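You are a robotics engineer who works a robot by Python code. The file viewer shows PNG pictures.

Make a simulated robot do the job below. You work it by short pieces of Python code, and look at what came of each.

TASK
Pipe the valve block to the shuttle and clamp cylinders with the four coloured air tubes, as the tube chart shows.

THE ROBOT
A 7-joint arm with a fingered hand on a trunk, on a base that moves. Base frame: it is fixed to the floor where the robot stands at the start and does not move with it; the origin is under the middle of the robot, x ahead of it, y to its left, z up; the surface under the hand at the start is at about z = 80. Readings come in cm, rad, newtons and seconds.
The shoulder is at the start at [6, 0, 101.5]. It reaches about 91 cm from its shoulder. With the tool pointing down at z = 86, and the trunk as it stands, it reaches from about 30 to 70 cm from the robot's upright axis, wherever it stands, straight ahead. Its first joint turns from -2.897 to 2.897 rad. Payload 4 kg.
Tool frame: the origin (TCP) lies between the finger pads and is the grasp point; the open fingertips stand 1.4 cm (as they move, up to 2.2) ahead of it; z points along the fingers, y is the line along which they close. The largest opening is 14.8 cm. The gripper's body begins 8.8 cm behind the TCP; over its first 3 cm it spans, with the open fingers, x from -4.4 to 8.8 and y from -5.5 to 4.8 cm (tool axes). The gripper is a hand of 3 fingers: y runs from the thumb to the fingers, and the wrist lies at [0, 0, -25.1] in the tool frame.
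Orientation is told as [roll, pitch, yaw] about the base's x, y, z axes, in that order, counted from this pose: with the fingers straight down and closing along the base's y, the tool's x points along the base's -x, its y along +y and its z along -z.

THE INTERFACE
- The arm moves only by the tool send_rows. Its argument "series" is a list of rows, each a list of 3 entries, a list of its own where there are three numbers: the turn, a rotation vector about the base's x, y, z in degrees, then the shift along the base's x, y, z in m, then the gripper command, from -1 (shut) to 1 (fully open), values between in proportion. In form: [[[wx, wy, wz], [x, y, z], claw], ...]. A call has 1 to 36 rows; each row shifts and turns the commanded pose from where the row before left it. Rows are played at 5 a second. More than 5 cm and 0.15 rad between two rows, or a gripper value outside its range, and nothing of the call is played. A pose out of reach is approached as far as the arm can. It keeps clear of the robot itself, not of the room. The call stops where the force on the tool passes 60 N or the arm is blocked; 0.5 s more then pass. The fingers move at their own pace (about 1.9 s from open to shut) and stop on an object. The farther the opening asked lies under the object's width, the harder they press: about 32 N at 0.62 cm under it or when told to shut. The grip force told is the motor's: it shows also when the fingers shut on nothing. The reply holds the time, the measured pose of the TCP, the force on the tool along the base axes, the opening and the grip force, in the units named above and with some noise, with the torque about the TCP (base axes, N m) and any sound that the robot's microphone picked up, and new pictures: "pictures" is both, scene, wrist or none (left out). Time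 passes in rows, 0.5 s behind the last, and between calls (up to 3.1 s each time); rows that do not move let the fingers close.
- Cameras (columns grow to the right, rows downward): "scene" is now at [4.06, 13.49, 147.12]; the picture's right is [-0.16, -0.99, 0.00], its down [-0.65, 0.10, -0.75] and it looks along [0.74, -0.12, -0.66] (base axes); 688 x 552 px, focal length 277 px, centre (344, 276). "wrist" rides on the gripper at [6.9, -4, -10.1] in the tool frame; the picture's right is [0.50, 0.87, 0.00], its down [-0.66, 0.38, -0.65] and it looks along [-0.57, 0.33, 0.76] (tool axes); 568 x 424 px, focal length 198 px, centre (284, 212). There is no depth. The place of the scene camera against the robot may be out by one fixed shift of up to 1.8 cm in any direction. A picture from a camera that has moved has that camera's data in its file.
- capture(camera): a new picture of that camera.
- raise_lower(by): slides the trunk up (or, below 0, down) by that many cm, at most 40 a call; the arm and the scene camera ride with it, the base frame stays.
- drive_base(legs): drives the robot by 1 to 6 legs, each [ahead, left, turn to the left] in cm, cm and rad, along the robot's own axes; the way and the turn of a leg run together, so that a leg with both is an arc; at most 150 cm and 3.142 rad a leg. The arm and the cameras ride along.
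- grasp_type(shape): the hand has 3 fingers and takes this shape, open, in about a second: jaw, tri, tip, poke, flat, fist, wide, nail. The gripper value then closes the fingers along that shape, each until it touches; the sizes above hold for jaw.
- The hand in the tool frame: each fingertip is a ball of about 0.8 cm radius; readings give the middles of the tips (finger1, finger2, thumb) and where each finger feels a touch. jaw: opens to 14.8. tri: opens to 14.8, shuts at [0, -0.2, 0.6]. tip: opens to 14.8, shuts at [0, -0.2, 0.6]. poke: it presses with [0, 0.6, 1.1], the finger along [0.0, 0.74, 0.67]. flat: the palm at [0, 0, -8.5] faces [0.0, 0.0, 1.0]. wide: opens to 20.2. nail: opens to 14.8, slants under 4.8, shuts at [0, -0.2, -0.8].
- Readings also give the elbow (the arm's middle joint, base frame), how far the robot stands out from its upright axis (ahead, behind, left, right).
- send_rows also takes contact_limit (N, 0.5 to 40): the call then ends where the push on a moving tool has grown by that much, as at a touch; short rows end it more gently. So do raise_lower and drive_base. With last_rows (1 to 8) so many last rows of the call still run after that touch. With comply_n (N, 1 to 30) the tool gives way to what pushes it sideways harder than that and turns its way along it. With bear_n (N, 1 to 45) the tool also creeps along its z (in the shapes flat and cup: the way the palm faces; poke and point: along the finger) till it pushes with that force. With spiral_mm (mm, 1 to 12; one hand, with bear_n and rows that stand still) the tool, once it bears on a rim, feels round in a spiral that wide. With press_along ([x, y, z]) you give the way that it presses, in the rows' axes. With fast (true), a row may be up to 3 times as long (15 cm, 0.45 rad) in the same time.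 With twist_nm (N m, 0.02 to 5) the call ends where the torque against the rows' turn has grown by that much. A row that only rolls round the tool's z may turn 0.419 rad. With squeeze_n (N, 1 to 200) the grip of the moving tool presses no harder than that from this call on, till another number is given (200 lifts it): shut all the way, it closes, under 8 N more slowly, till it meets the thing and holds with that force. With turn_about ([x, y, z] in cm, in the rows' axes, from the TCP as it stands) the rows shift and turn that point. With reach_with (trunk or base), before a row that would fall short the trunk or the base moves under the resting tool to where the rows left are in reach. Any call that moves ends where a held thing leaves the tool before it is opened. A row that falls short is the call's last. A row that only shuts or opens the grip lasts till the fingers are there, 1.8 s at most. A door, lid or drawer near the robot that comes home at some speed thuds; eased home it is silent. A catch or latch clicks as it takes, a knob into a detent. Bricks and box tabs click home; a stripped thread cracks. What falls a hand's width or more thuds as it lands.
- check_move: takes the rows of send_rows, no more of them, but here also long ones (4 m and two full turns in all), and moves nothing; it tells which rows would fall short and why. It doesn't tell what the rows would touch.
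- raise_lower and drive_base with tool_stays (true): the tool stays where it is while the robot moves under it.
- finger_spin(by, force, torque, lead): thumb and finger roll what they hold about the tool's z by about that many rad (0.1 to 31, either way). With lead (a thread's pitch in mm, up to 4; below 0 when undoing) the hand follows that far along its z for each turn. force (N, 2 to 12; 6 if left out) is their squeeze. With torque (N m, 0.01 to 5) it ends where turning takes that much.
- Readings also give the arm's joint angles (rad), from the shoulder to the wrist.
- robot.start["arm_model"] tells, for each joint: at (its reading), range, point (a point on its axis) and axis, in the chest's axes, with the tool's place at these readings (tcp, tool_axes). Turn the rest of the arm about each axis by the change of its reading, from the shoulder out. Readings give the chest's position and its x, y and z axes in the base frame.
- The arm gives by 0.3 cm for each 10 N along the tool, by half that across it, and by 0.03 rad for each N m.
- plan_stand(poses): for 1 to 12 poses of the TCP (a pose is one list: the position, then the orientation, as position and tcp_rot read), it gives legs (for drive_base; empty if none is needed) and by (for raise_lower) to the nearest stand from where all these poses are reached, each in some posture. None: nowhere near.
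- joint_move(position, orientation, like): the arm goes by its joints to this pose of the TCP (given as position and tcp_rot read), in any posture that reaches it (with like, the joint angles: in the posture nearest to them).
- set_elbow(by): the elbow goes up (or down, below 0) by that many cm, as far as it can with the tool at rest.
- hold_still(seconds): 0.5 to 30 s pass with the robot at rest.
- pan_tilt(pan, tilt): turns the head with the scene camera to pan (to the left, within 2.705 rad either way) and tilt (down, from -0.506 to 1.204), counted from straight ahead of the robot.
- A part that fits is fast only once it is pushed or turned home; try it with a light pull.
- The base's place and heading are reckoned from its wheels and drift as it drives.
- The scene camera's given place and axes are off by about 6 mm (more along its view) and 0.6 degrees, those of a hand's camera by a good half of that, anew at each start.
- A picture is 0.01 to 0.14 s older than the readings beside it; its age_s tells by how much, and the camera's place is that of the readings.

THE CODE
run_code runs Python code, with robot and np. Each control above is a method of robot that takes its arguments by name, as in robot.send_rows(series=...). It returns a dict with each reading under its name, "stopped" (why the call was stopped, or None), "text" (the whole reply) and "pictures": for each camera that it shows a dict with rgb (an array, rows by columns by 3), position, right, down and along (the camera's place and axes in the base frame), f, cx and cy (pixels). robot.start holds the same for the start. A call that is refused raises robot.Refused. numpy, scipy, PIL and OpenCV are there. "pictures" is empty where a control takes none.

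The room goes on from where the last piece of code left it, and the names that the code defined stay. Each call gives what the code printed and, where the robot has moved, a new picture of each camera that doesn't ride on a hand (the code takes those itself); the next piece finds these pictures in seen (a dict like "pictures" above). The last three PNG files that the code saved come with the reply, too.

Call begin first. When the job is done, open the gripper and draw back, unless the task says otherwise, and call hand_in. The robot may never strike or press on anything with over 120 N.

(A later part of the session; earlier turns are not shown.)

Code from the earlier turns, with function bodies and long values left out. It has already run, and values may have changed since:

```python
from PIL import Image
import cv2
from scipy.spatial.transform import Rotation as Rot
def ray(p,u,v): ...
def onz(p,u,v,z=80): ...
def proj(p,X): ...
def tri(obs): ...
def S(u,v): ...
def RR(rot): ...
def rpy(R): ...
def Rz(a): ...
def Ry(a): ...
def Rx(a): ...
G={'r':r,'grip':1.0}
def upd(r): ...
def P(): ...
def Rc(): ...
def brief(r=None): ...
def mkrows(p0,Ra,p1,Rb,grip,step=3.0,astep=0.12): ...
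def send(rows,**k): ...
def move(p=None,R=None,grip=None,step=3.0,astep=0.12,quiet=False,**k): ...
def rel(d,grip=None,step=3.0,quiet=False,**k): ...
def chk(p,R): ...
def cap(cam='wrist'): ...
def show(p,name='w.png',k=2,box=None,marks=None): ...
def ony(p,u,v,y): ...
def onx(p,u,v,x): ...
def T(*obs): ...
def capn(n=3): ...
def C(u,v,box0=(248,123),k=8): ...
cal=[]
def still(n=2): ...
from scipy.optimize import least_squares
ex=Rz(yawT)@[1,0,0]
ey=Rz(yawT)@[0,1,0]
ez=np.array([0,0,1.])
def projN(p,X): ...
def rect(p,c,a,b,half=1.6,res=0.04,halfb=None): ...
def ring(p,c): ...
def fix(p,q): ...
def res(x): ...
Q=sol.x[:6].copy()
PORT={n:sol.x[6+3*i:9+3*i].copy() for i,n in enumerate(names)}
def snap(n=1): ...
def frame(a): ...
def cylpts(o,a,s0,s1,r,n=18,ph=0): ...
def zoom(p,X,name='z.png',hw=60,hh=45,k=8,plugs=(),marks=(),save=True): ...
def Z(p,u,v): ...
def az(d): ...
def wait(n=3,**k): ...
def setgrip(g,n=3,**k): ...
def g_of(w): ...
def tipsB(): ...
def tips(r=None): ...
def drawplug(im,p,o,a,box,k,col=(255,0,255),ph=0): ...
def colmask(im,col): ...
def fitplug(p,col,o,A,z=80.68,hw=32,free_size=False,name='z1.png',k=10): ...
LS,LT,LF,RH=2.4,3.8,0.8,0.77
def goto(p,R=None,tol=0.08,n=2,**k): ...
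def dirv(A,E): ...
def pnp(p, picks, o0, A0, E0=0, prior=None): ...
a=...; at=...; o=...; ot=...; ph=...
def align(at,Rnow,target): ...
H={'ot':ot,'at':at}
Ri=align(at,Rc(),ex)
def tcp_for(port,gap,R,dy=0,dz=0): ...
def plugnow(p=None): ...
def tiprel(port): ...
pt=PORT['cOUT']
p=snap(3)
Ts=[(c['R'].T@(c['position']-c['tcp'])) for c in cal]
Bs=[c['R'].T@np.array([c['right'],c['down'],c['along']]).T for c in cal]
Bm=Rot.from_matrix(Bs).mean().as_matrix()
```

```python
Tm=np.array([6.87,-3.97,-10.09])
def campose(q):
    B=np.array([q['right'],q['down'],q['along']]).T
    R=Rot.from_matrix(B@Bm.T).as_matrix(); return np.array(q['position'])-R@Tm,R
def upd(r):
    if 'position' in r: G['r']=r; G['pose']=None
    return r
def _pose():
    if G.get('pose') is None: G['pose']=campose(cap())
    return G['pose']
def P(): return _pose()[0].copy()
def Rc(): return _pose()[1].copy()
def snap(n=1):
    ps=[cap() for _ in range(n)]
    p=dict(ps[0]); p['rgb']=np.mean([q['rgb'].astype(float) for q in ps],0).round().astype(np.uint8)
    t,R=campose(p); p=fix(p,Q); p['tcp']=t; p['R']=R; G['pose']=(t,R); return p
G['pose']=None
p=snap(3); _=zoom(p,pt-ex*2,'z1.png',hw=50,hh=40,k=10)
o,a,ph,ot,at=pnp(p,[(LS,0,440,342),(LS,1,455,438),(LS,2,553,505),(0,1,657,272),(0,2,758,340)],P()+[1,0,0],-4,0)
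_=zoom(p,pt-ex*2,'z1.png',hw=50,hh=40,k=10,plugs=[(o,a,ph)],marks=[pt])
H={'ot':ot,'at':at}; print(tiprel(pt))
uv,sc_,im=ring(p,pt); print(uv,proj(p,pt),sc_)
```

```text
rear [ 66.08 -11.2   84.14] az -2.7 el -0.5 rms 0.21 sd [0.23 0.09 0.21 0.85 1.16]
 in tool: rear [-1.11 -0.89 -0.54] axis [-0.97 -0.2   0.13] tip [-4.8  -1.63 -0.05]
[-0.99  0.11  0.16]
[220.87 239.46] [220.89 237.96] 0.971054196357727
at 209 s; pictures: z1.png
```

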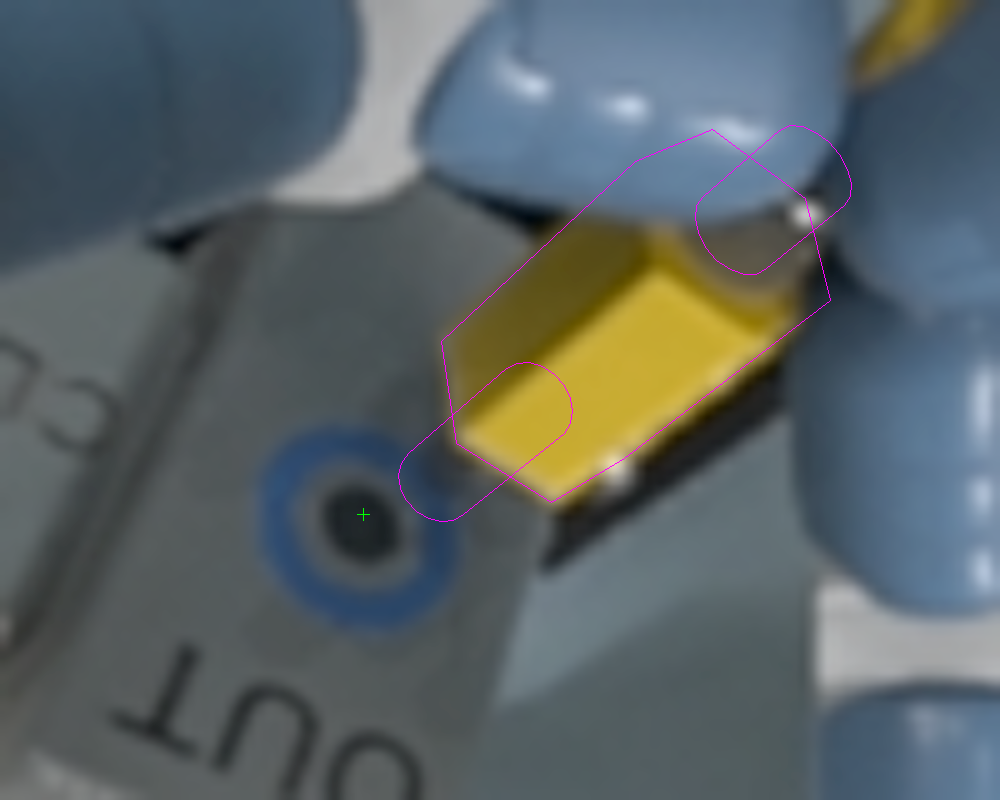

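```python
def portseen(p,pt):
    uv,sc_,im=ring(p,pt); o_,d=ray(p,*uv); X=o_+d*((pt-o_)@ex)/(d@ex); print('port seen',X,'score %.2f'%sc_); return X
pt2=portseen(p,pt); e=tiprel(pt2); print(e)
rel(-ey*e[1]-ez*e[2]+ex*0.4,quiet=True); print(tiprel(pt2))
r=rel(ex*1.6,step=0.1,contact_limit=2); tips(); print(tiprel(pt2))
p=snap(3); _=zoom(p,pt-ex*2,'z1.png',hw=50,hh=40,k=10,plugs=[plugnow(p)+(ph,)],marks=[pt2])
```

```text
port seen [ 70.86 -11.51  84.07] score 0.97
[-0.99  0.07  0.04]
[-0.75  0.04 -0.  ]
t 211.7 pos [65.87, -10.65, 83.4] rot [-0.031, -0.118, 0.154] F [-1.7, -0.3, 0.2] T [0.01, -0.02, 0.0] w 0.49 ff 3.8 stop stopped in row 9: the force on the tool changed by as much as was asked; the commanded pose now lies on the row's line, as far along as the tool got
    touch [None, None, [-0.28, -1.05, -0.67]]
    joints allow a turn about the tool's z of [5.76, -2.443]
    stopped in row 9 the force on the tool changed by as much as was asked; the commanded pose now lies on the row's line, as far along as the tool got
   tips [[0.0, 0.09, -0.84], [-1.08, 0.64, -0.77], [0.02, -1.42, -0.82]] touch [None, None, [-0.28, -1.05, -0.67]]
[-0.08 -0.13 -0.01]
at 212 s; pictures: scene, z1.png
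```

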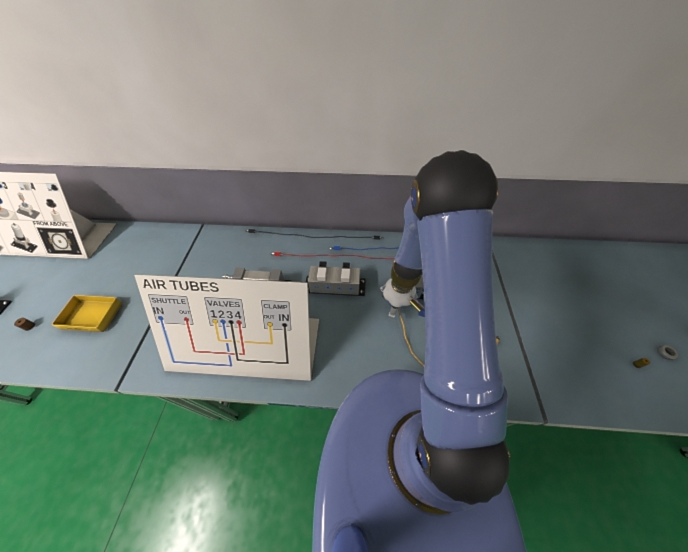

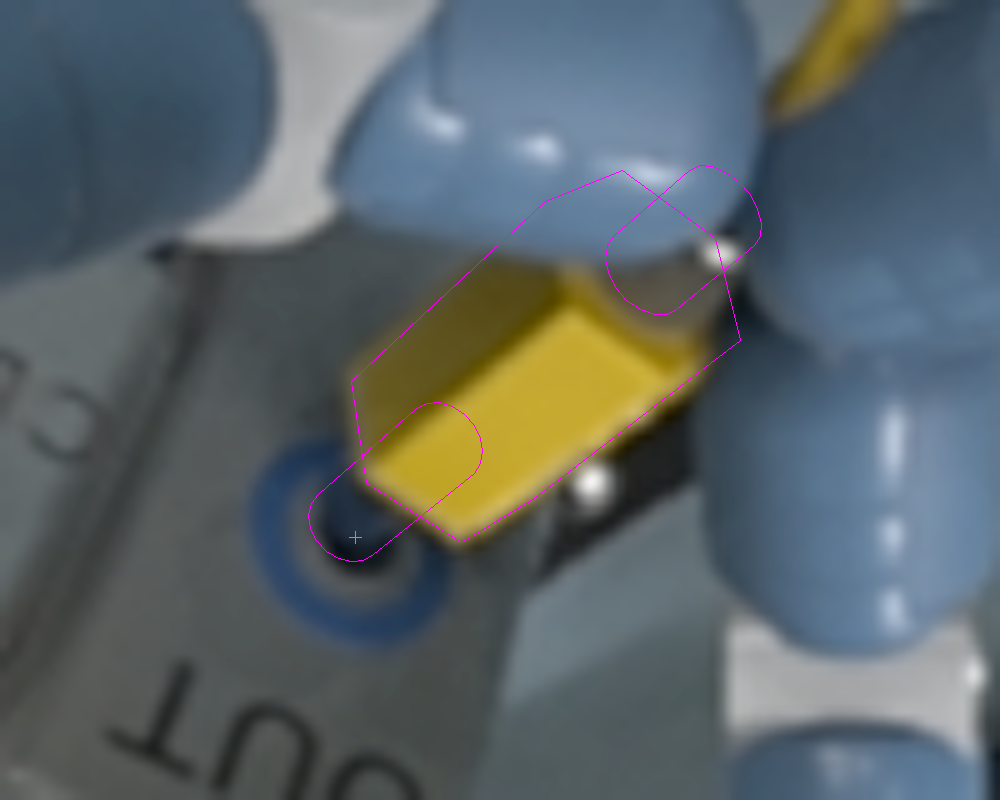

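```python
def mf(n=4):
    r=wait(n); f=np.array(r['mean force']); return np.array([f@ex,f@ey,f[2]])
print(mf())
rel(ey*0.13,quiet=True); print(tiprel(pt2),mf())
r=rel(ex*1.0,step=0.1,contact_limit=2); tips(); print(tiprel(pt2),mf())
p=snap(3); _=zoom(p,pt-ex*2,'z1.png',hw=50,hh=40,k=10,plugs=[plugnow(p)+(ph,)],marks=[pt2])
```

```text
[-1.08 -0.15 -0.27]
[-0.06 -0.02 -0.12] [-0.56 -0.41  0.07]
t 215.4 pos [65.83, -10.62, 83.39] rot [-0.031, -0.118, 0.154] F [-2.1, 0.3, -0.4] T [0.02, -0.01, -0.02] w 0.41 ff 3.9 stop stopped in row 3: the force on the tool changed by as much as was asked; the commanded pose now lies on the row's line, as far along as the tool got
    touch [None, None, [-0.21, -0.89, -0.61]]
    joints allow a turn about the tool's z of [5.76, -2.443]
    stopped in row 3 the force on the tool changed by as much as was asked; the commanded pose now lies on the row's line, as far along as the tool got
   tips [[0.0, 0.09, -0.84], [-1.08, 0.64, -0.77], [-0.02, -1.53, -0.69]] touch [None, None, [-0.21, -0.89, -0.61]]
[-0.06  0.01 -0.17] [-1.12  0.08  0.07]
at 216 s; pictures: scene, z1.png
```

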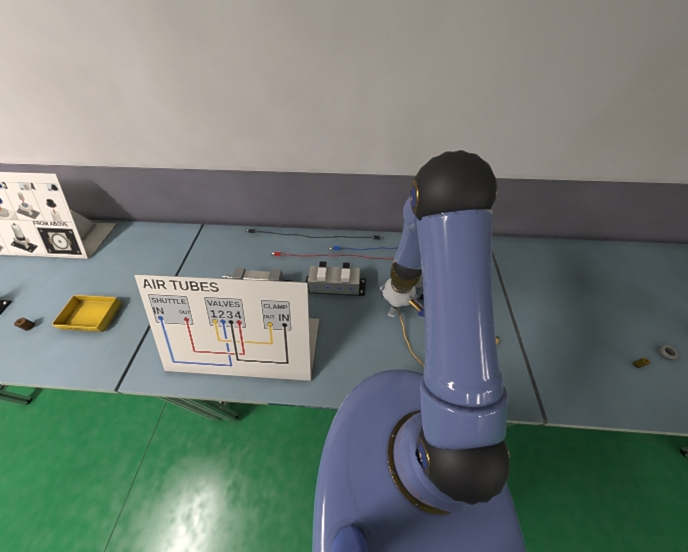

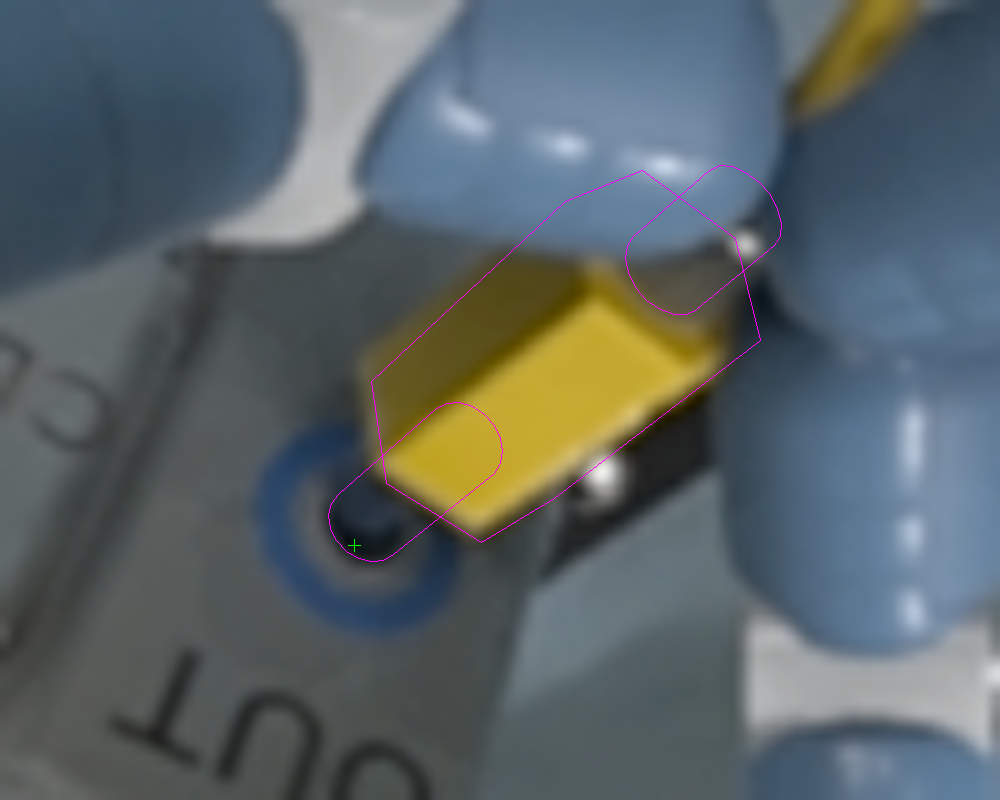

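```python
pt3=portseen(p,pt)
pk=[(LS,0,362,362),(LS,1,383,466),(LS,2,475,533),(0,1,600,302),(0,2,700,375)]
for g_ in (None,0,0.2):
    o,a,ph,ot,at=pnp(p,pk,P()+[1,0,0],-4,0,prior=None if g_ is None else (lambda x:[((x[:3]+dirv(x[3],x[4])*LT-pt3)@ex+g_)*30]))
    d=o+a*LT-pt3; print(g_,[round(d@ex,2),round(d@ey,2),round(d[2],2)])
im,_=rect(p,pt3,-ey,-ez,half=1.6,res=0.005); im=np.clip(im.astype(float)*2.2,0,255).astype(np.uint8)
cv2.drawMarker(im,(320,320),(0,255,0),cv2.MARKER_CROSS,20,1); Image.fromarray(im).save('z1.png')
```

```text
port seen [ 70.86 -11.55  84.07] score 0.41
rear [ 66.75 -11.37  84.07] az -5.4 el -0.9 rms 0.19 sd [0.21 0.09 0.2  0.87 1.15]
 in tool: rear [-0.86 -0.91 -0.71] axis [-0.96 -0.24  0.14] tip [-4.51 -1.82 -0.19]
None [np.float64(-0.31), np.float64(-0.2), np.float64(-0.06)]
rear [ 67.07 -11.24  83.78] az -6.4 el 0.5 rms 0.25 sd [0.01 0.02 0.02 0.61 0.7 ]
 in tool: rear [-1.16 -0.82 -0.38] axis [-0.96 -0.26  0.11] tip [-4.81 -1.79  0.05]
0 [np.float64(-0.0), np.float64(-0.11), np.float64(-0.26)]
rear [ 66.87 -11.32  83.97] az -5.8 el -0.4 rms 0.19 sd [0.01 0.02 0.02 0.59 0.67]
 in tool: rear [-0.97 -0.88 -0.59] axis [-0.96 -0.25  0.13] tip [-4.62 -1.81 -0.1 ]
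0.2 [np.float64(-0.2), np.float64(-0.17), np.float64(-0.13)]
at 216 s; pictures: z1.png
```

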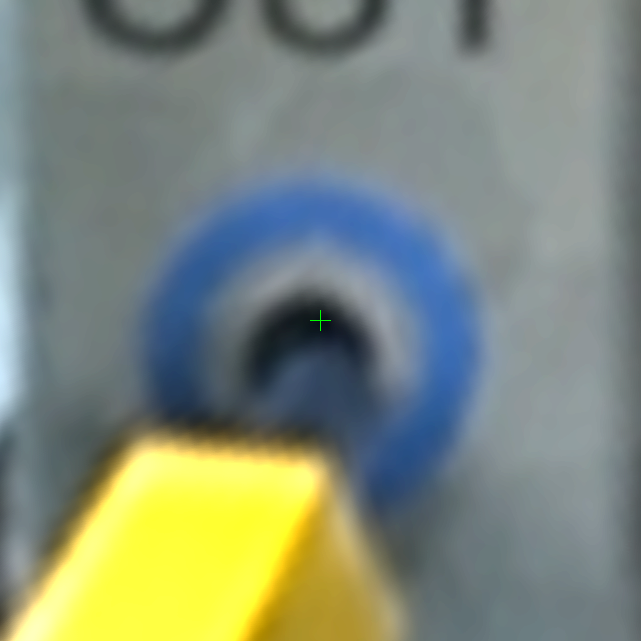

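```python
def ring(p,c,mask_plug=None,half=1.7):
    im,g=rect(p,c,-ey,-ez,half=half,res=0.02); f=im.astype(np.float32)
    bl=np.clip((f[...,2]-0.5*(f[...,0]+f[...,1]))/(f.sum(2)/3+20),0,None)
    valid=np.ones(bl.shape,np.float32)
    if mask_plug is not None:
        m=np.zeros(p['rgb'].shape[:2],np.uint8)
        for s0,s1,r_ in [(-1,LS+0.1,RH+0.15),(LS,LT,0.42)]:
            u,v=projN(p,cylpts(mask_plug[0],mask_plug[1],s0,s1,r_,18)); cv2.fillConvexPoly(m,cv2.convexHull(np.round(np.c_[u,v]).astype(np.int32)),255)
        q=dict(p); q['rgb']=m; valid=(rect(q,c,-ey,-ez,half=half,res=0.02)[0]<30).astype(np.float32)
    t=np.arange(-1.1,1.101,0.02); rr=np.hypot(*np.meshgrid(t,t))
    tp=np.exp(-((rr-0.69)/0.17)**4).astype(np.float32); w=(rr<1.1).astype(np.float32)
    cc=lambda a_,b_: cv2.matchTemplate(a_,b_,cv2.TM_CCORR)
    n=cc(valid,w); sx=cc(bl*valid,w); sy=cc(valid,tp*w); sxx=cc(bl*bl*valid,w); syy=cc(valid,tp*tp*w); sxy=cc(bl*valid,tp*w)
    m=(sxy-sx*sy/n)/np.sqrt(np.maximum((sxx-sx**2/n)*(syy-sy**2/n),1e-9)); m[n<0.3*w.sum()]=0
    j,i=np.unravel_index(m.argmax(),m.shape); off=(len(t)-1)/2
    X=np.array(c)-ey*(g[0]+0.02*(i+off))-ez*(g[0]+0.02*(j+off))
    return X,float(m.max())
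def look(pt,name='z1.png',n=3):
    p=snap(n); X,sc_=ring(p,pt,plugnow(p))
    o,a=plugnow(p); d=o+a*LT-X; e=np.array([d@ex,d@ey,d[2]])
    print('ring',X,'score %.2f'%sc_,'model tip rel',e)
    im,_=rect(p,X,-ey,-ez,half=1.5,res=0.005); im=np.clip(im.astype(float)*110/np.median(im),0,255).astype(np.uint8)
    cv2.drawMarker(im,(300,300),(0,255,0),cv2.MARKER_CROSS,20,1); cv2.circle(im,(300,300),172,(0,255,0),1)
    z=zoom(p,X-ex*2,hw=45,hh=30,k=10,plugs=[plugnow(p)+(H.get('ph',0),)],marks=[X],save=False)
    Image.fromarray(np.hstack([z,im[:600]])).save(name)
    return p,X,e
o,a,ph,ot,at=pnp(p,pk,P()+[1,0,0],-4,0,prior=lambda x:[((x[:3]+dirv(x[3],x[4])*LT-pt3)@ex+0.05)*30])
H={'ot':ot,'at':at,'ph':ph}
rel(-ex*0.35,quiet=True); rel(ez*0.2+ey*0.05,quiet=True); print(mf())
p,X,e=look(pt,'z1.png')
r=rel(ex*1.2,step=0.1,contact_limit=2); tips(); print(mf())
p,X,e=look(pt,'z2.png')
```

```text
rear [ 67.02 -11.26  83.82] az -6.2 el 0.3 rms 0.23 sd [0.01 0.02 0.02 0.6  0.69]
 in tool: rear [-1.11 -0.83 -0.43] axis [-0.96 -0.25  0.12] tip [-4.76 -1.8   0.01]
[ 0.21 -0.27 -0.3 ]
ring [ 70.86 -11.53  84.01] score 0.97 model tip rel [-0.29 -0.15  0.03]
t 220.9 pos [66.17, -10.58, 83.48] rot [-0.031, -0.118, 0.154] F [-0.7, 0.4, 0.1] T [0.0, -0.03, 0.03] w 0.35 ff 4.4 stop stopped in row 10: the force on the tool changed by as much as was asked; the commanded pose now lies on the row's line, as far along as the tool got
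    touch [None, None, [-0.37, -1.0, -0.62]]
    joints allow a turn about the tool's z of [5.76, -2.443]
    stopped in row 10 the force on the tool changed by as much as was asked; the commanded pose now lies on the row's line, as far along as the tool got
   tips [[-0.02, 0.1, -0.85], [-1.08, 0.64, -0.77], [-0.02, -1.53, -0.69]] touch [None, None, [-0.37, -1.0, -0.62]]
[-0.82  0.01  0.04]
ring [ 70.86 -11.49  84.05] score 0.98 model tip rel [ 0.29 -0.2   0.04]
at 222 s; pictures: scene, z1.png, z2.png
```

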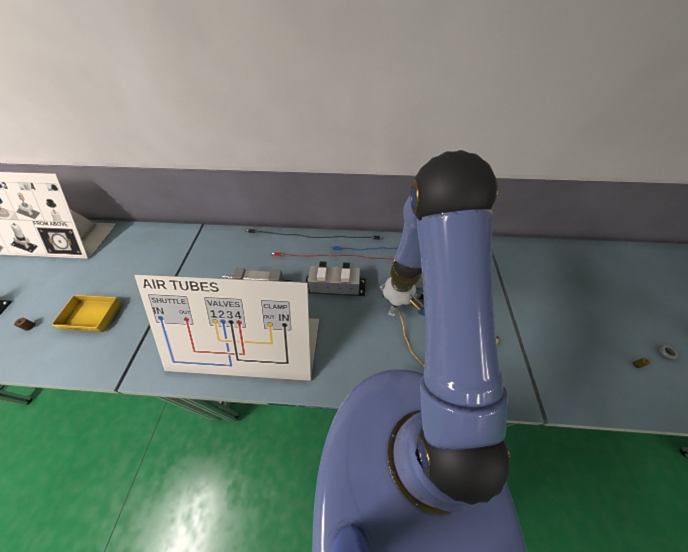

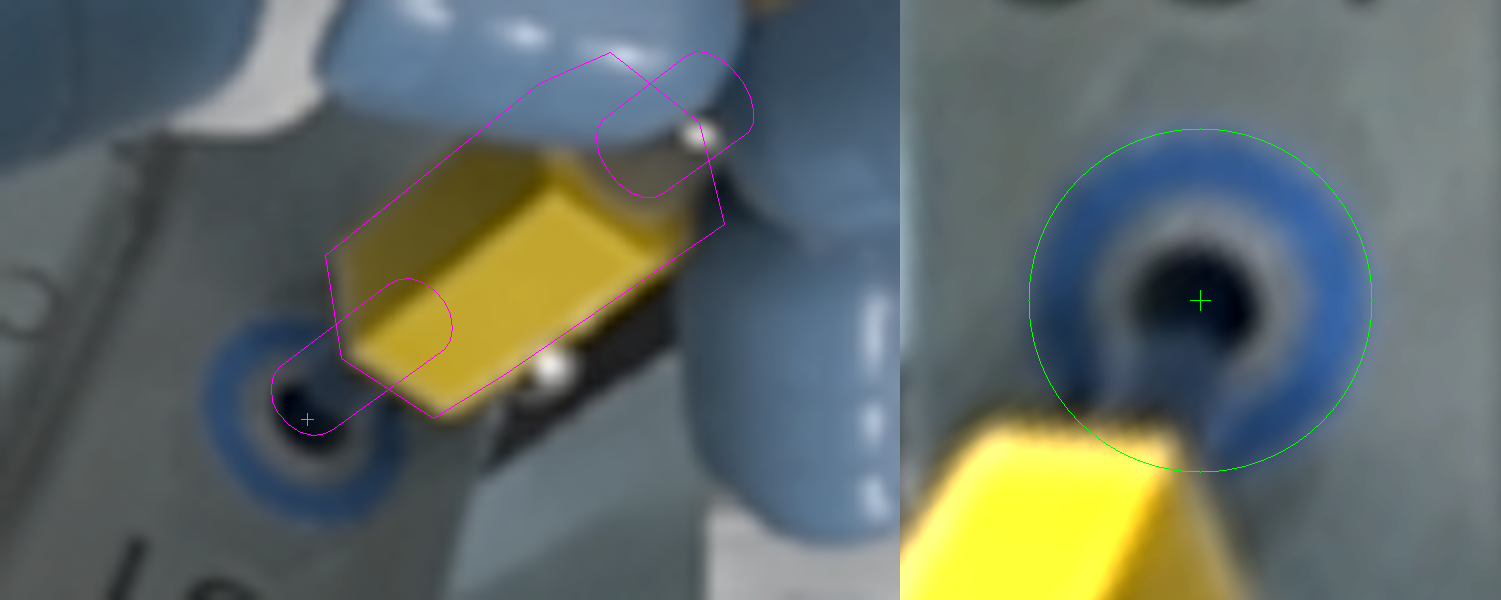

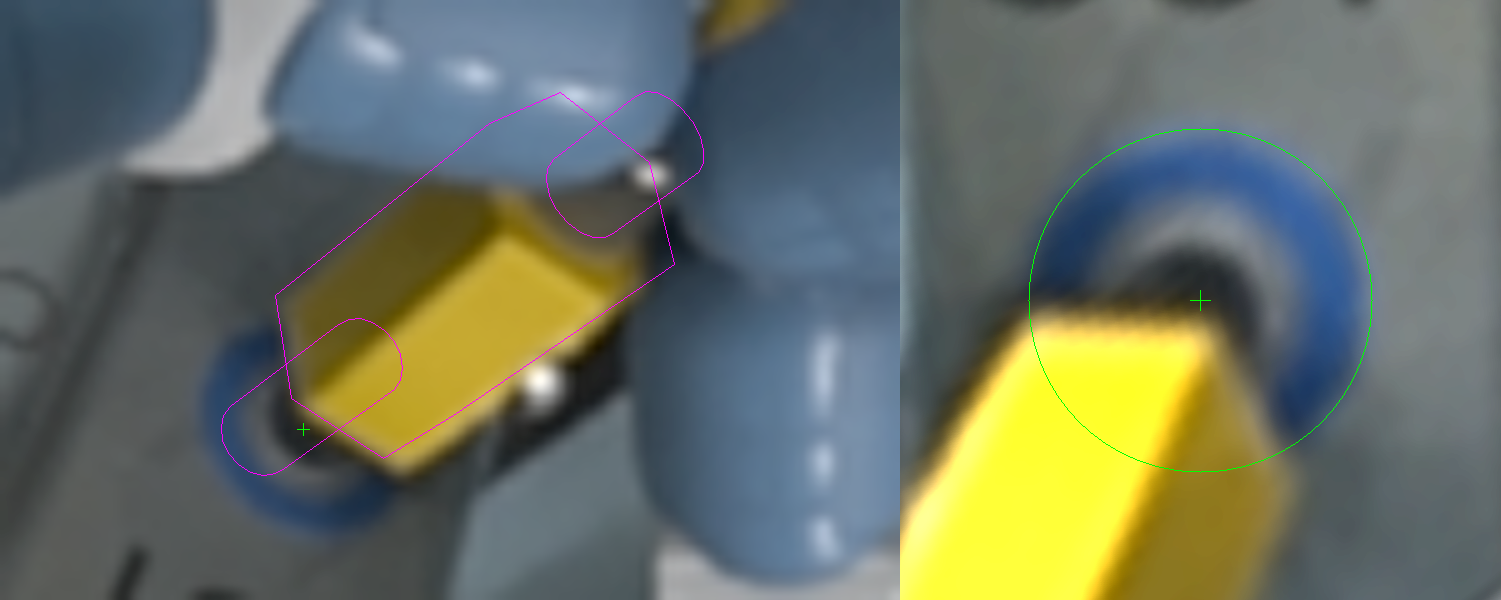

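```python
rel(ey*0.15,quiet=True); print(mf())
r=rel(ex*1.2,step=0.1,contact_limit=4); tips(); print(mf())
p,X,e=look(pt,'z2.png'); show(p,'w.png')
```

```text
[-0.24  0.12 -0.06]
t 224.7 pos [66.46, -10.6, 83.63] rot [-0.031, -0.118, 0.154] F [-0.2, 0.3, 0.6] T [0.02, 0.01, -0.01] w 0.32 ff 5.0 stop stopped in row 5: the force on the tool changed by as much as was asked; the commanded pose now lies on the row's line, as far along as the tool got
    touch [None, None, [-0.26, -0.87, -0.58]]
    joints allow a turn about the tool's z of [5.76, -2.443]
    stopped in row 5 the force on the tool changed by as much as was asked; the commanded pose now lies on the row's line, as far along as the tool got
   tips [[-0.02, 0.1, -0.85], [-1.08, 0.64, -0.77], [-0.02, -1.53, -0.69]] touch [None, None, [-0.26, -0.87, -0.58]]
[ 1.66  0.01 -0.01]
ring [ 70.86 -11.49  84.11] score 0.92 model tip rel [ 0.5  -0.04  0.06]
at 226 s; pictures: scene, z2.png, w.png
```

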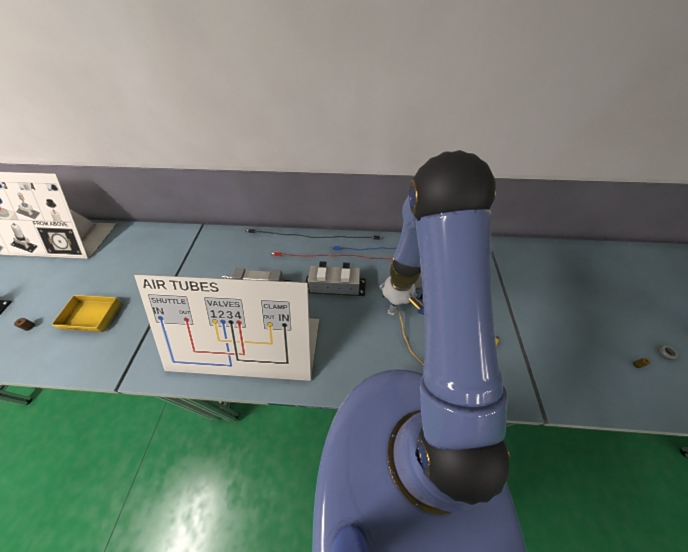

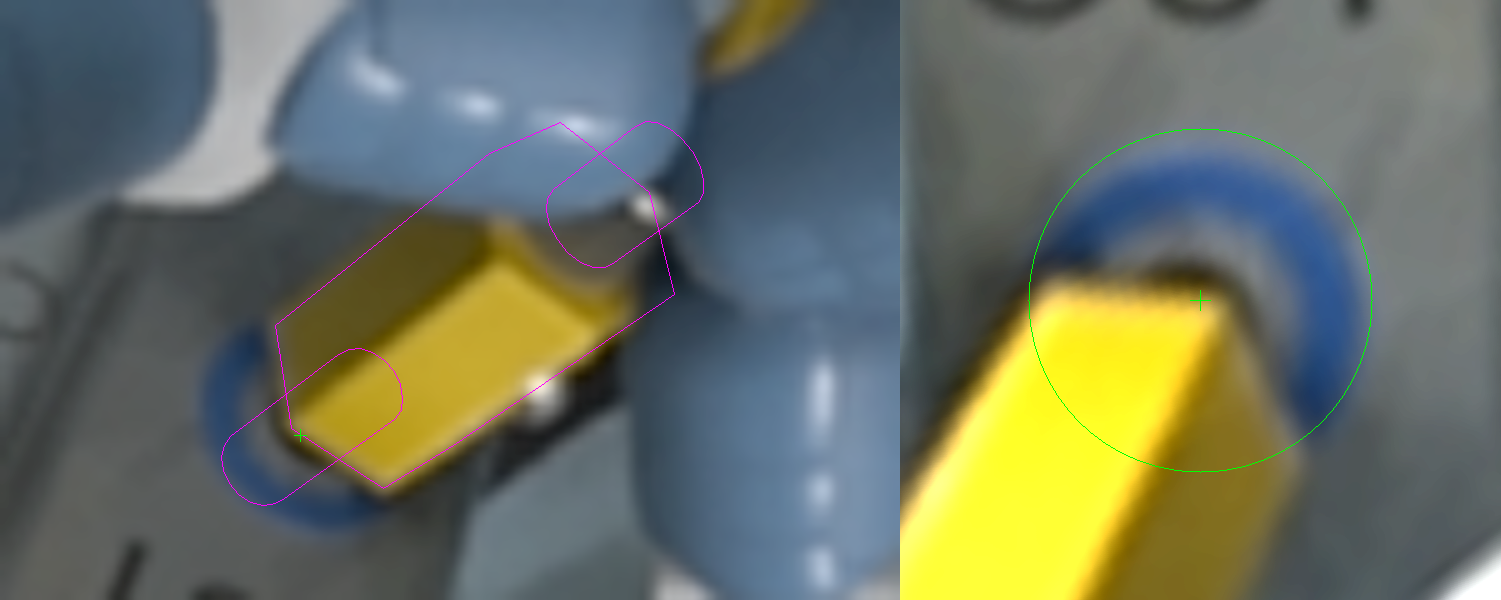

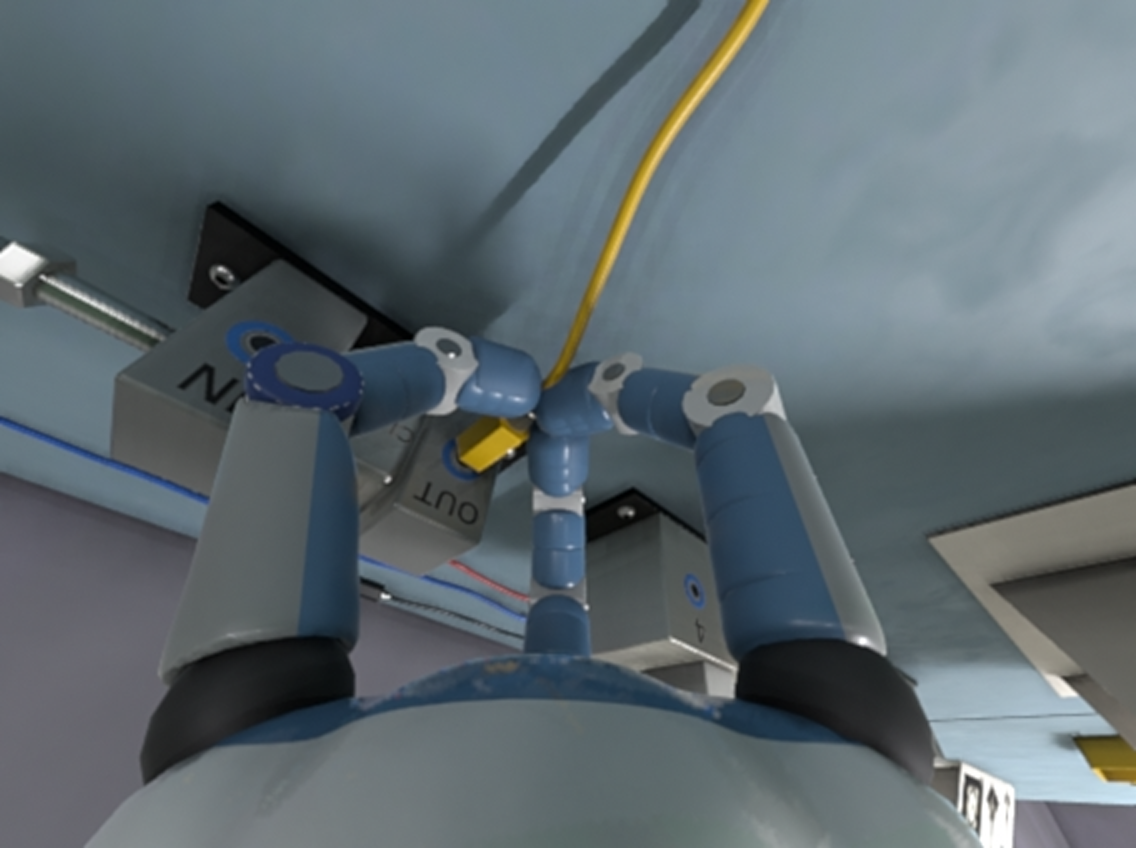

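```python
r=rel(ex*1.3,step=0.1,contact_limit=10); tips(); print(r['text']); print(mf())
p,X,e=look(pt,'z2.png'); show(p,'w.png')
```

```text
t 228.8 pos [66.85, -10.72, 83.55] rot [-0.032, -0.116, 0.154] F [-3.2, -0.4, 0.2] T [-0.03, -0.01, 0.01] w 0.3 ff 5.1 stop stopped in row 12: the force on the tool changed by as much as was asked; the commanded pose now lies on the row's line, as far along as the tool got
    touch [None, None, [-0.23, -0.84, -0.72]]
    joints allow a turn about the tool's z of [5.76, -2.443]
    stopped in row 12 the force on the tool changed by as much as was asked; the commanded pose now lies on the row's line, as far along as the tool got
   tips [[0.12, 0.18, -0.71], [-1.03, 0.57, -0.82], [0.03, -1.4, -0.76]] touch [None, None, [-0.23, -0.84, -0.72]]
clock: 228.8
position: [66.85, -10.72, 83.55]
tcp_rot: [-0.032, -0.116, 0.154]
force: [-3.2, -0.4, 0.2]
wrist_torque: [-0.03, -0.01, 0.01]
grip_width: 0.3
finger_force: 5.1
shape: nail
fingertips: [[0.12, 0.18, -0.71], [-1.03, 0.57, -0.82], [0.03, -1.4, -0.76]]
touch: [-, -, [-0.23, -0.84, -0.72]]
joint angles: [-0.126, 0.735, -0.12, 2.096, 0.316, 0.206, -1.993]
elbow: [50.4, -8.37, 138.13]
joints allow a turn about the tool's z of: [5.76, -2.443]
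trunk travel left (down, up): [-58.9, 0.1]
robot x, y, heading: [19.19, -11.23, -0.007]
stands out: [52.9, 34.5, 32.9, 32.3]
chest position: [19.27, -10.78, 115.42]
chest axes: [[1.0, -0.0052, 0.0001], [0.0052, 1.0, -0.0001], [-0.0001, 0.0001, 1.0]]
head pan, tilt: [-0.002, 0.949]
stopped in row 12: the force on the tool changed by as much as was asked; the commanded pose now lies on the row's line, as far along as the tool got
[-2.93  0.17 -0.28]
ring [ 70.85 -11.67  84.49] score 0.52 model tip rel [ 0.92  0.08 -0.23]
at 230 s; pictures: scene, z2.png, w.png
```

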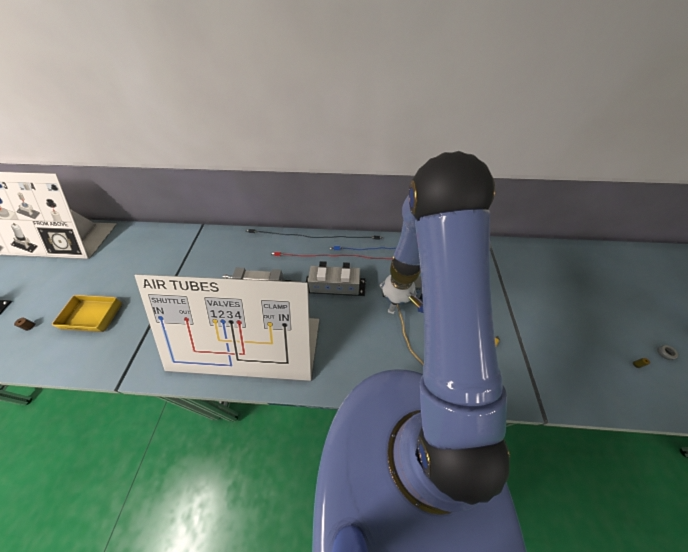

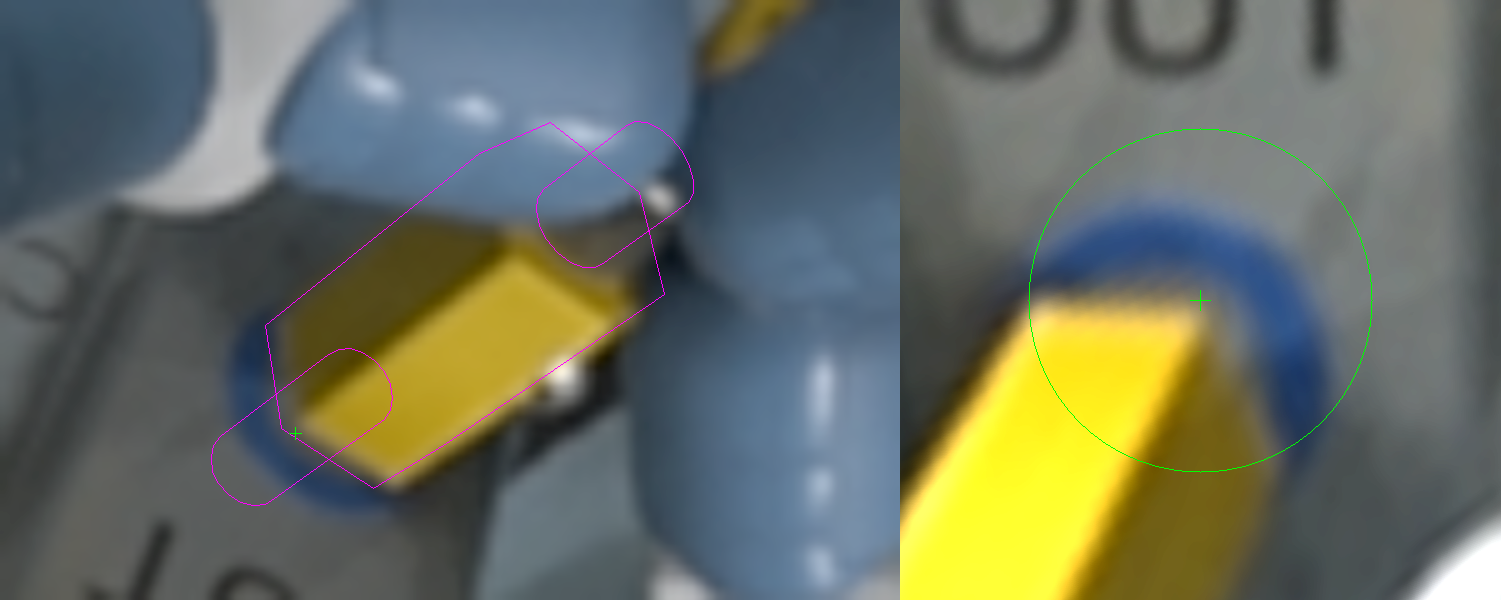

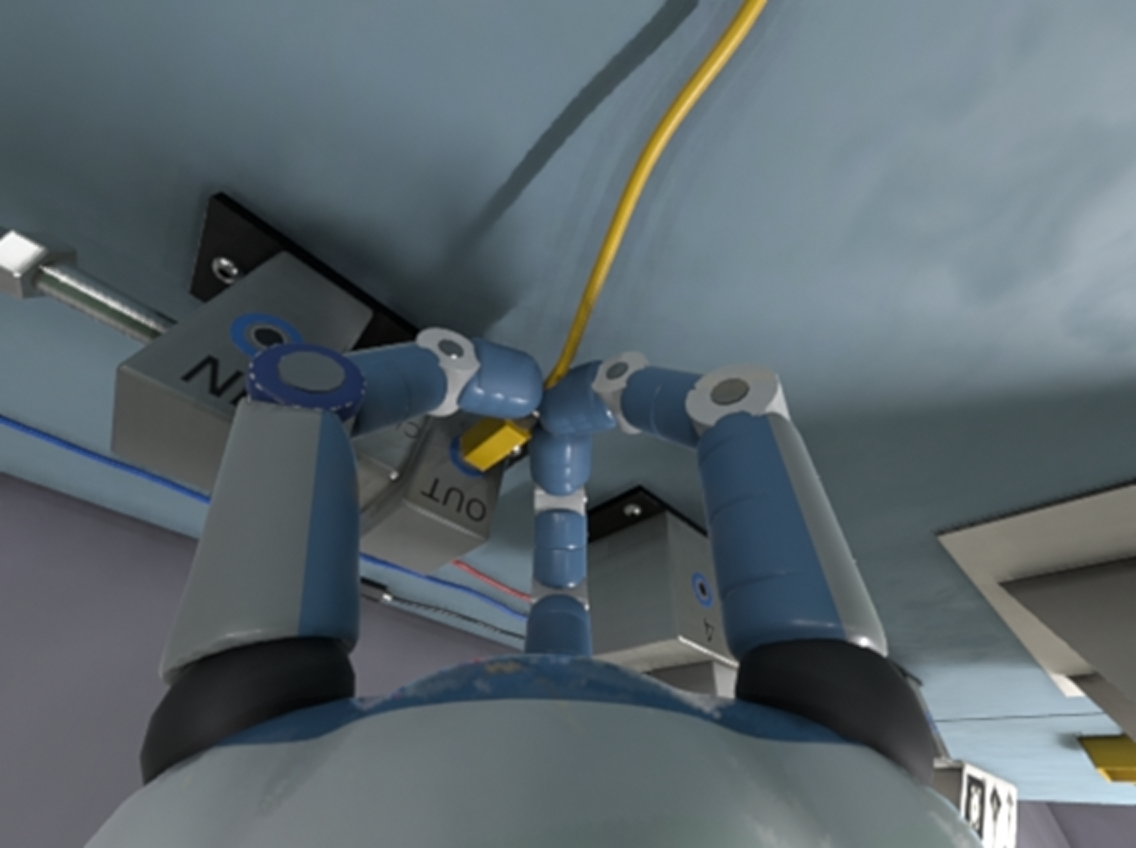

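```python
r=setgrip(-1,4,squeeze_n=15); brief(); tips()
r=rel(ex*1.2,step=0.1,contact_limit=16); tips(); print(mf())
p,X,e=look(pt,'z2.png'); show(p,'w.png')
```

```text
t 230.6 pos [66.81, -10.64, 83.5] rot [-0.032, -0.116, 0.154] F [-4.4, 0.1, -0.2] T [0.03, -0.03, 0.0] w 0.26 ff 14.6 stop None
    mean force [-3.62, 0.12, -0.21]
    touch [None, None, [-0.37, -0.94, -0.68]]
    joints allow a turn about the tool's z of [5.76, -2.443]
   tips [[-0.03, 0.12, -0.77], [-0.96, 0.57, -0.97], [0.03, -1.31, -0.82]] touch [None, None, [-0.37, -0.94, -0.68]]
t 233.5 pos [67.36, -10.63, 83.55] rot [-0.03, -0.111, 0.154] F [-16.3, 1.4, 0.3] T [-0.01, -0.09, -0.06] w 0.24 ff 14.7 stop None
    touch [None, None, [-0.23, -0.74, -0.75]]
    joints allow a turn about the tool's z of [5.76, -2.269]
    heard snap
   tips [[0.06, 0.14, -0.82], [-0.96, 0.57, -0.97], [0.03, -1.31, -0.82]] touch [None, None, [-0.23, -0.74, -0.75]]
[-16.79   0.4   -0.15]
ring [ 70.82 -12.15  83.35] score 0.01 model tip rel [1.56 0.51 0.69]
at 234 s; pictures: scene, z2.png, w.png
```

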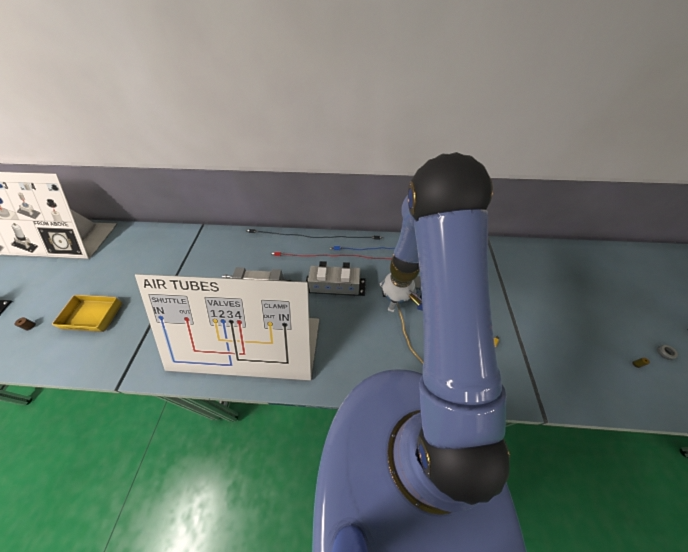

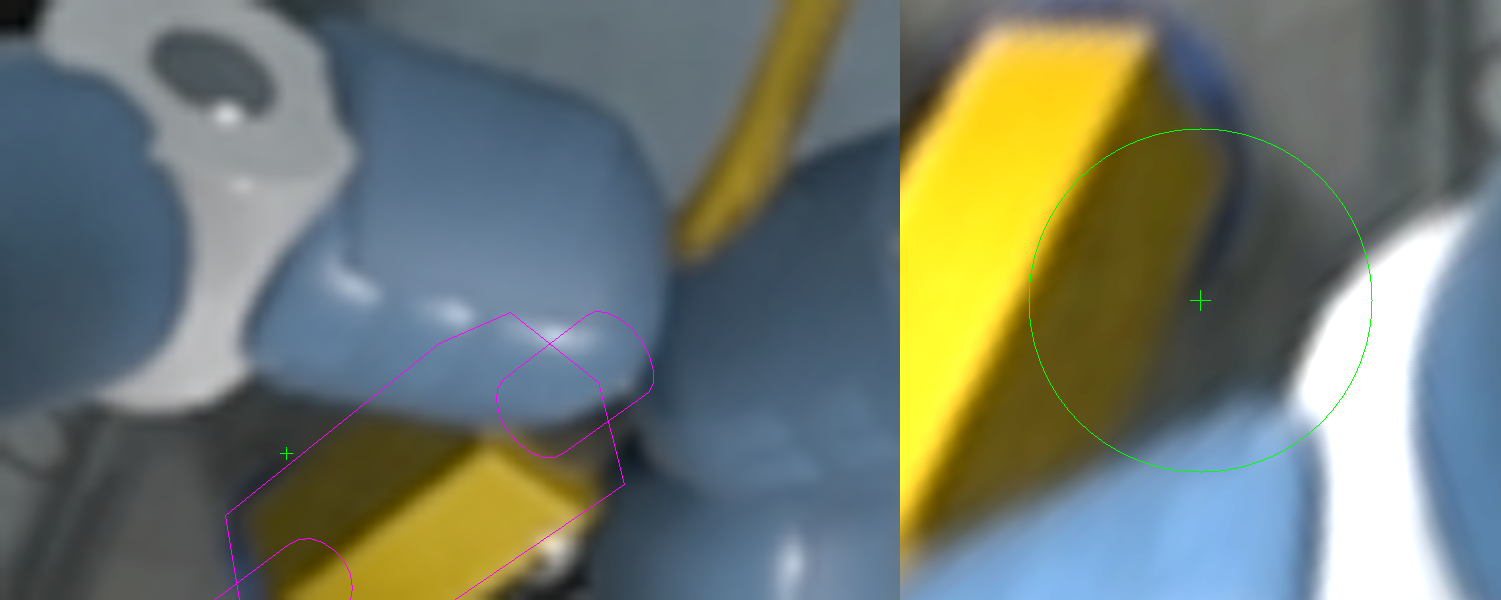

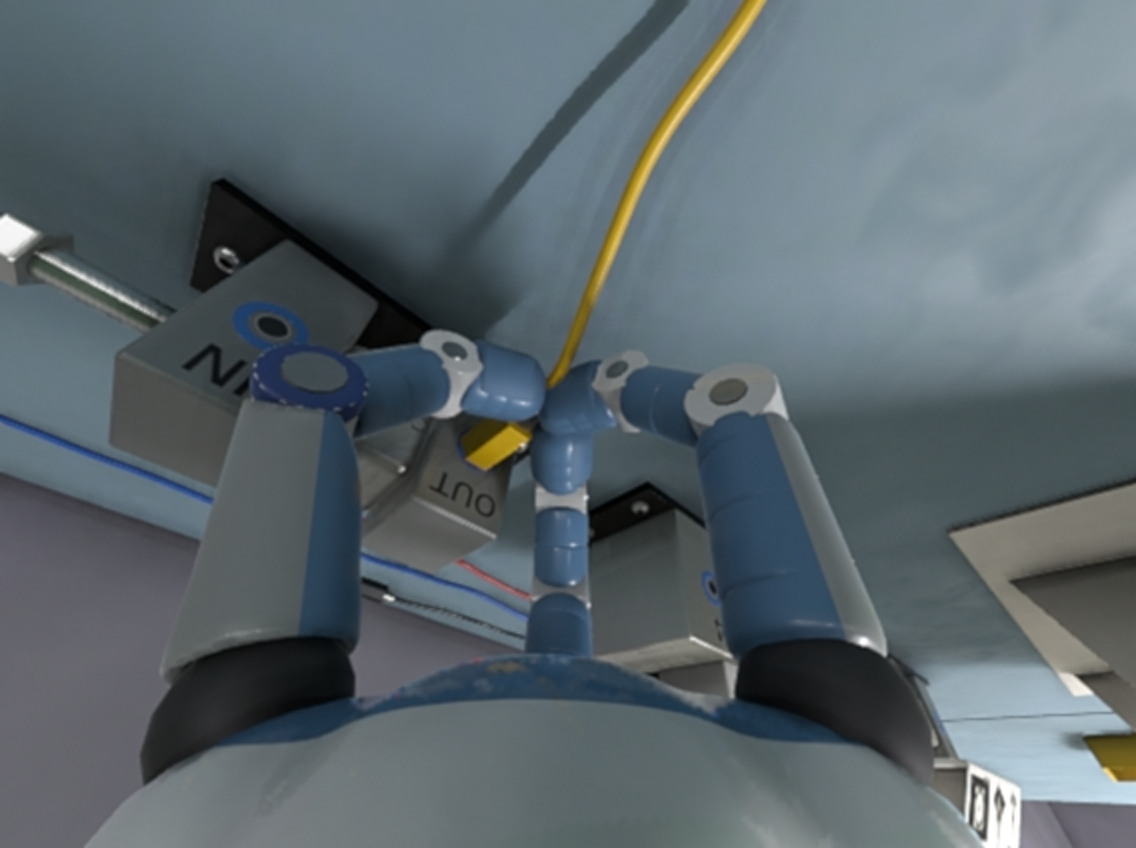

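```python
for i in range(4):
    rel(-ex*0.2,quiet=True); f=mf(3); print(f,P())
    if f[0]>4: break
r=rel(ex*0.1,quiet=True); print(mf(3))
p=snap(3); _=zoom(p,pt-ex*2,'z1.png',hw=50,hh=40,k=10,marks=[pt])
```

```text
[-14.91   0.12   0.94] [ 67.45 -10.72  83.46]
[-10.91  -1.4   -0.38] [ 67.39 -10.63  83.55]
[-6.9   0.31 -1.28] [ 67.36 -10.68  83.59]
[-4.21 -0.11  0.15] [ 67.41 -10.7   83.49]
[-4.2  -0.39  0.01]
at 240 s; pictures: scene, z1.png
```

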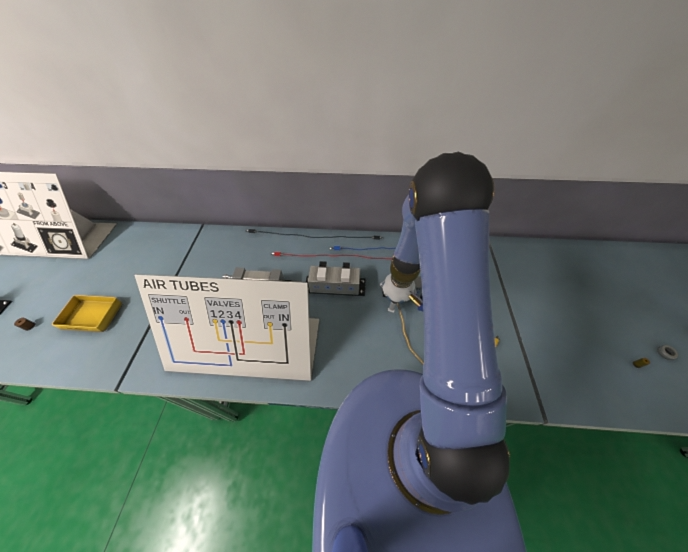

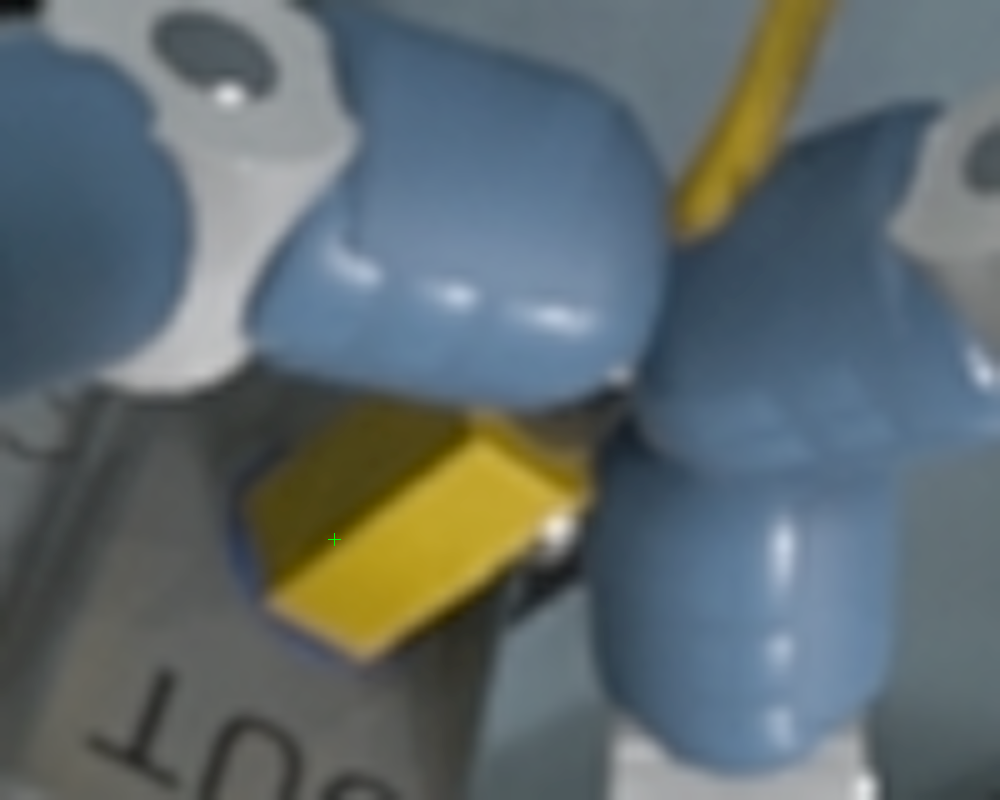

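```python
for i in range(5):
    rel(-ex*0.2,quiet=True); f=mf(3); print(f,P())
    if f[0]>4.5: break
p=snap(3); i1=zoom(p,pt-ex*2,hw=50,hh=40,k=6,marks=[pt],save=False)
rel(ex*f[0]*0.05,quiet=True); print(mf(3))
r=setgrip(g_of(3.0),4); brief(); tips()
r=rel(-ex*0.8,quiet=True); r=rel([0,0,6],step=1.0)
r=setgrip(0.6,4)
p=snap(3); i2=zoom(p,pt-ex*2,hw=50,hh=40,k=6,marks=[pt],save=False); show(p,'w.png')
Image.fromarray(np.hstack([i1,i2])).save('z1.png')
```

```text
[-1.56 -1.8  -0.35] [ 67.34 -10.54  83.56]
[ 2.12 -0.81 -1.31] [ 67.15 -10.58  83.46]
[ 4.55 -0.21 -0.49] [ 67.14 -10.57  83.49]
[-2.08 -0.68 -0.07]
t 246.7 pos [67.29, -10.59, 83.59] rot [-0.031, -0.114, 0.154] F [-0.1, 0.7, 0.7] T [0.02, 0.02, 0.03] w 3.08 ff 0.0 stop None
    mean force [-0.65, -0.1, 0.07]
    joints allow a turn about the tool's z of [5.76, -2.443]
   tips [[2.08, 1.08, -0.92], [-1.95, 1.19, -0.75], [-0.06, -2.31, -0.83]] touch None
t 249.1 pos [66.32, -10.52, 89.6] rot [-0.031, -0.114, 0.154] F [-0.1, 0.0, -0.5] T [-0.02, 0.02, 0.01] w 3.08 ff 0.1 stop None
    joints allow a turn about the tool's z of [5.76, -2.269]
at 251 s; pictures: scene, w.png, z1.png
```

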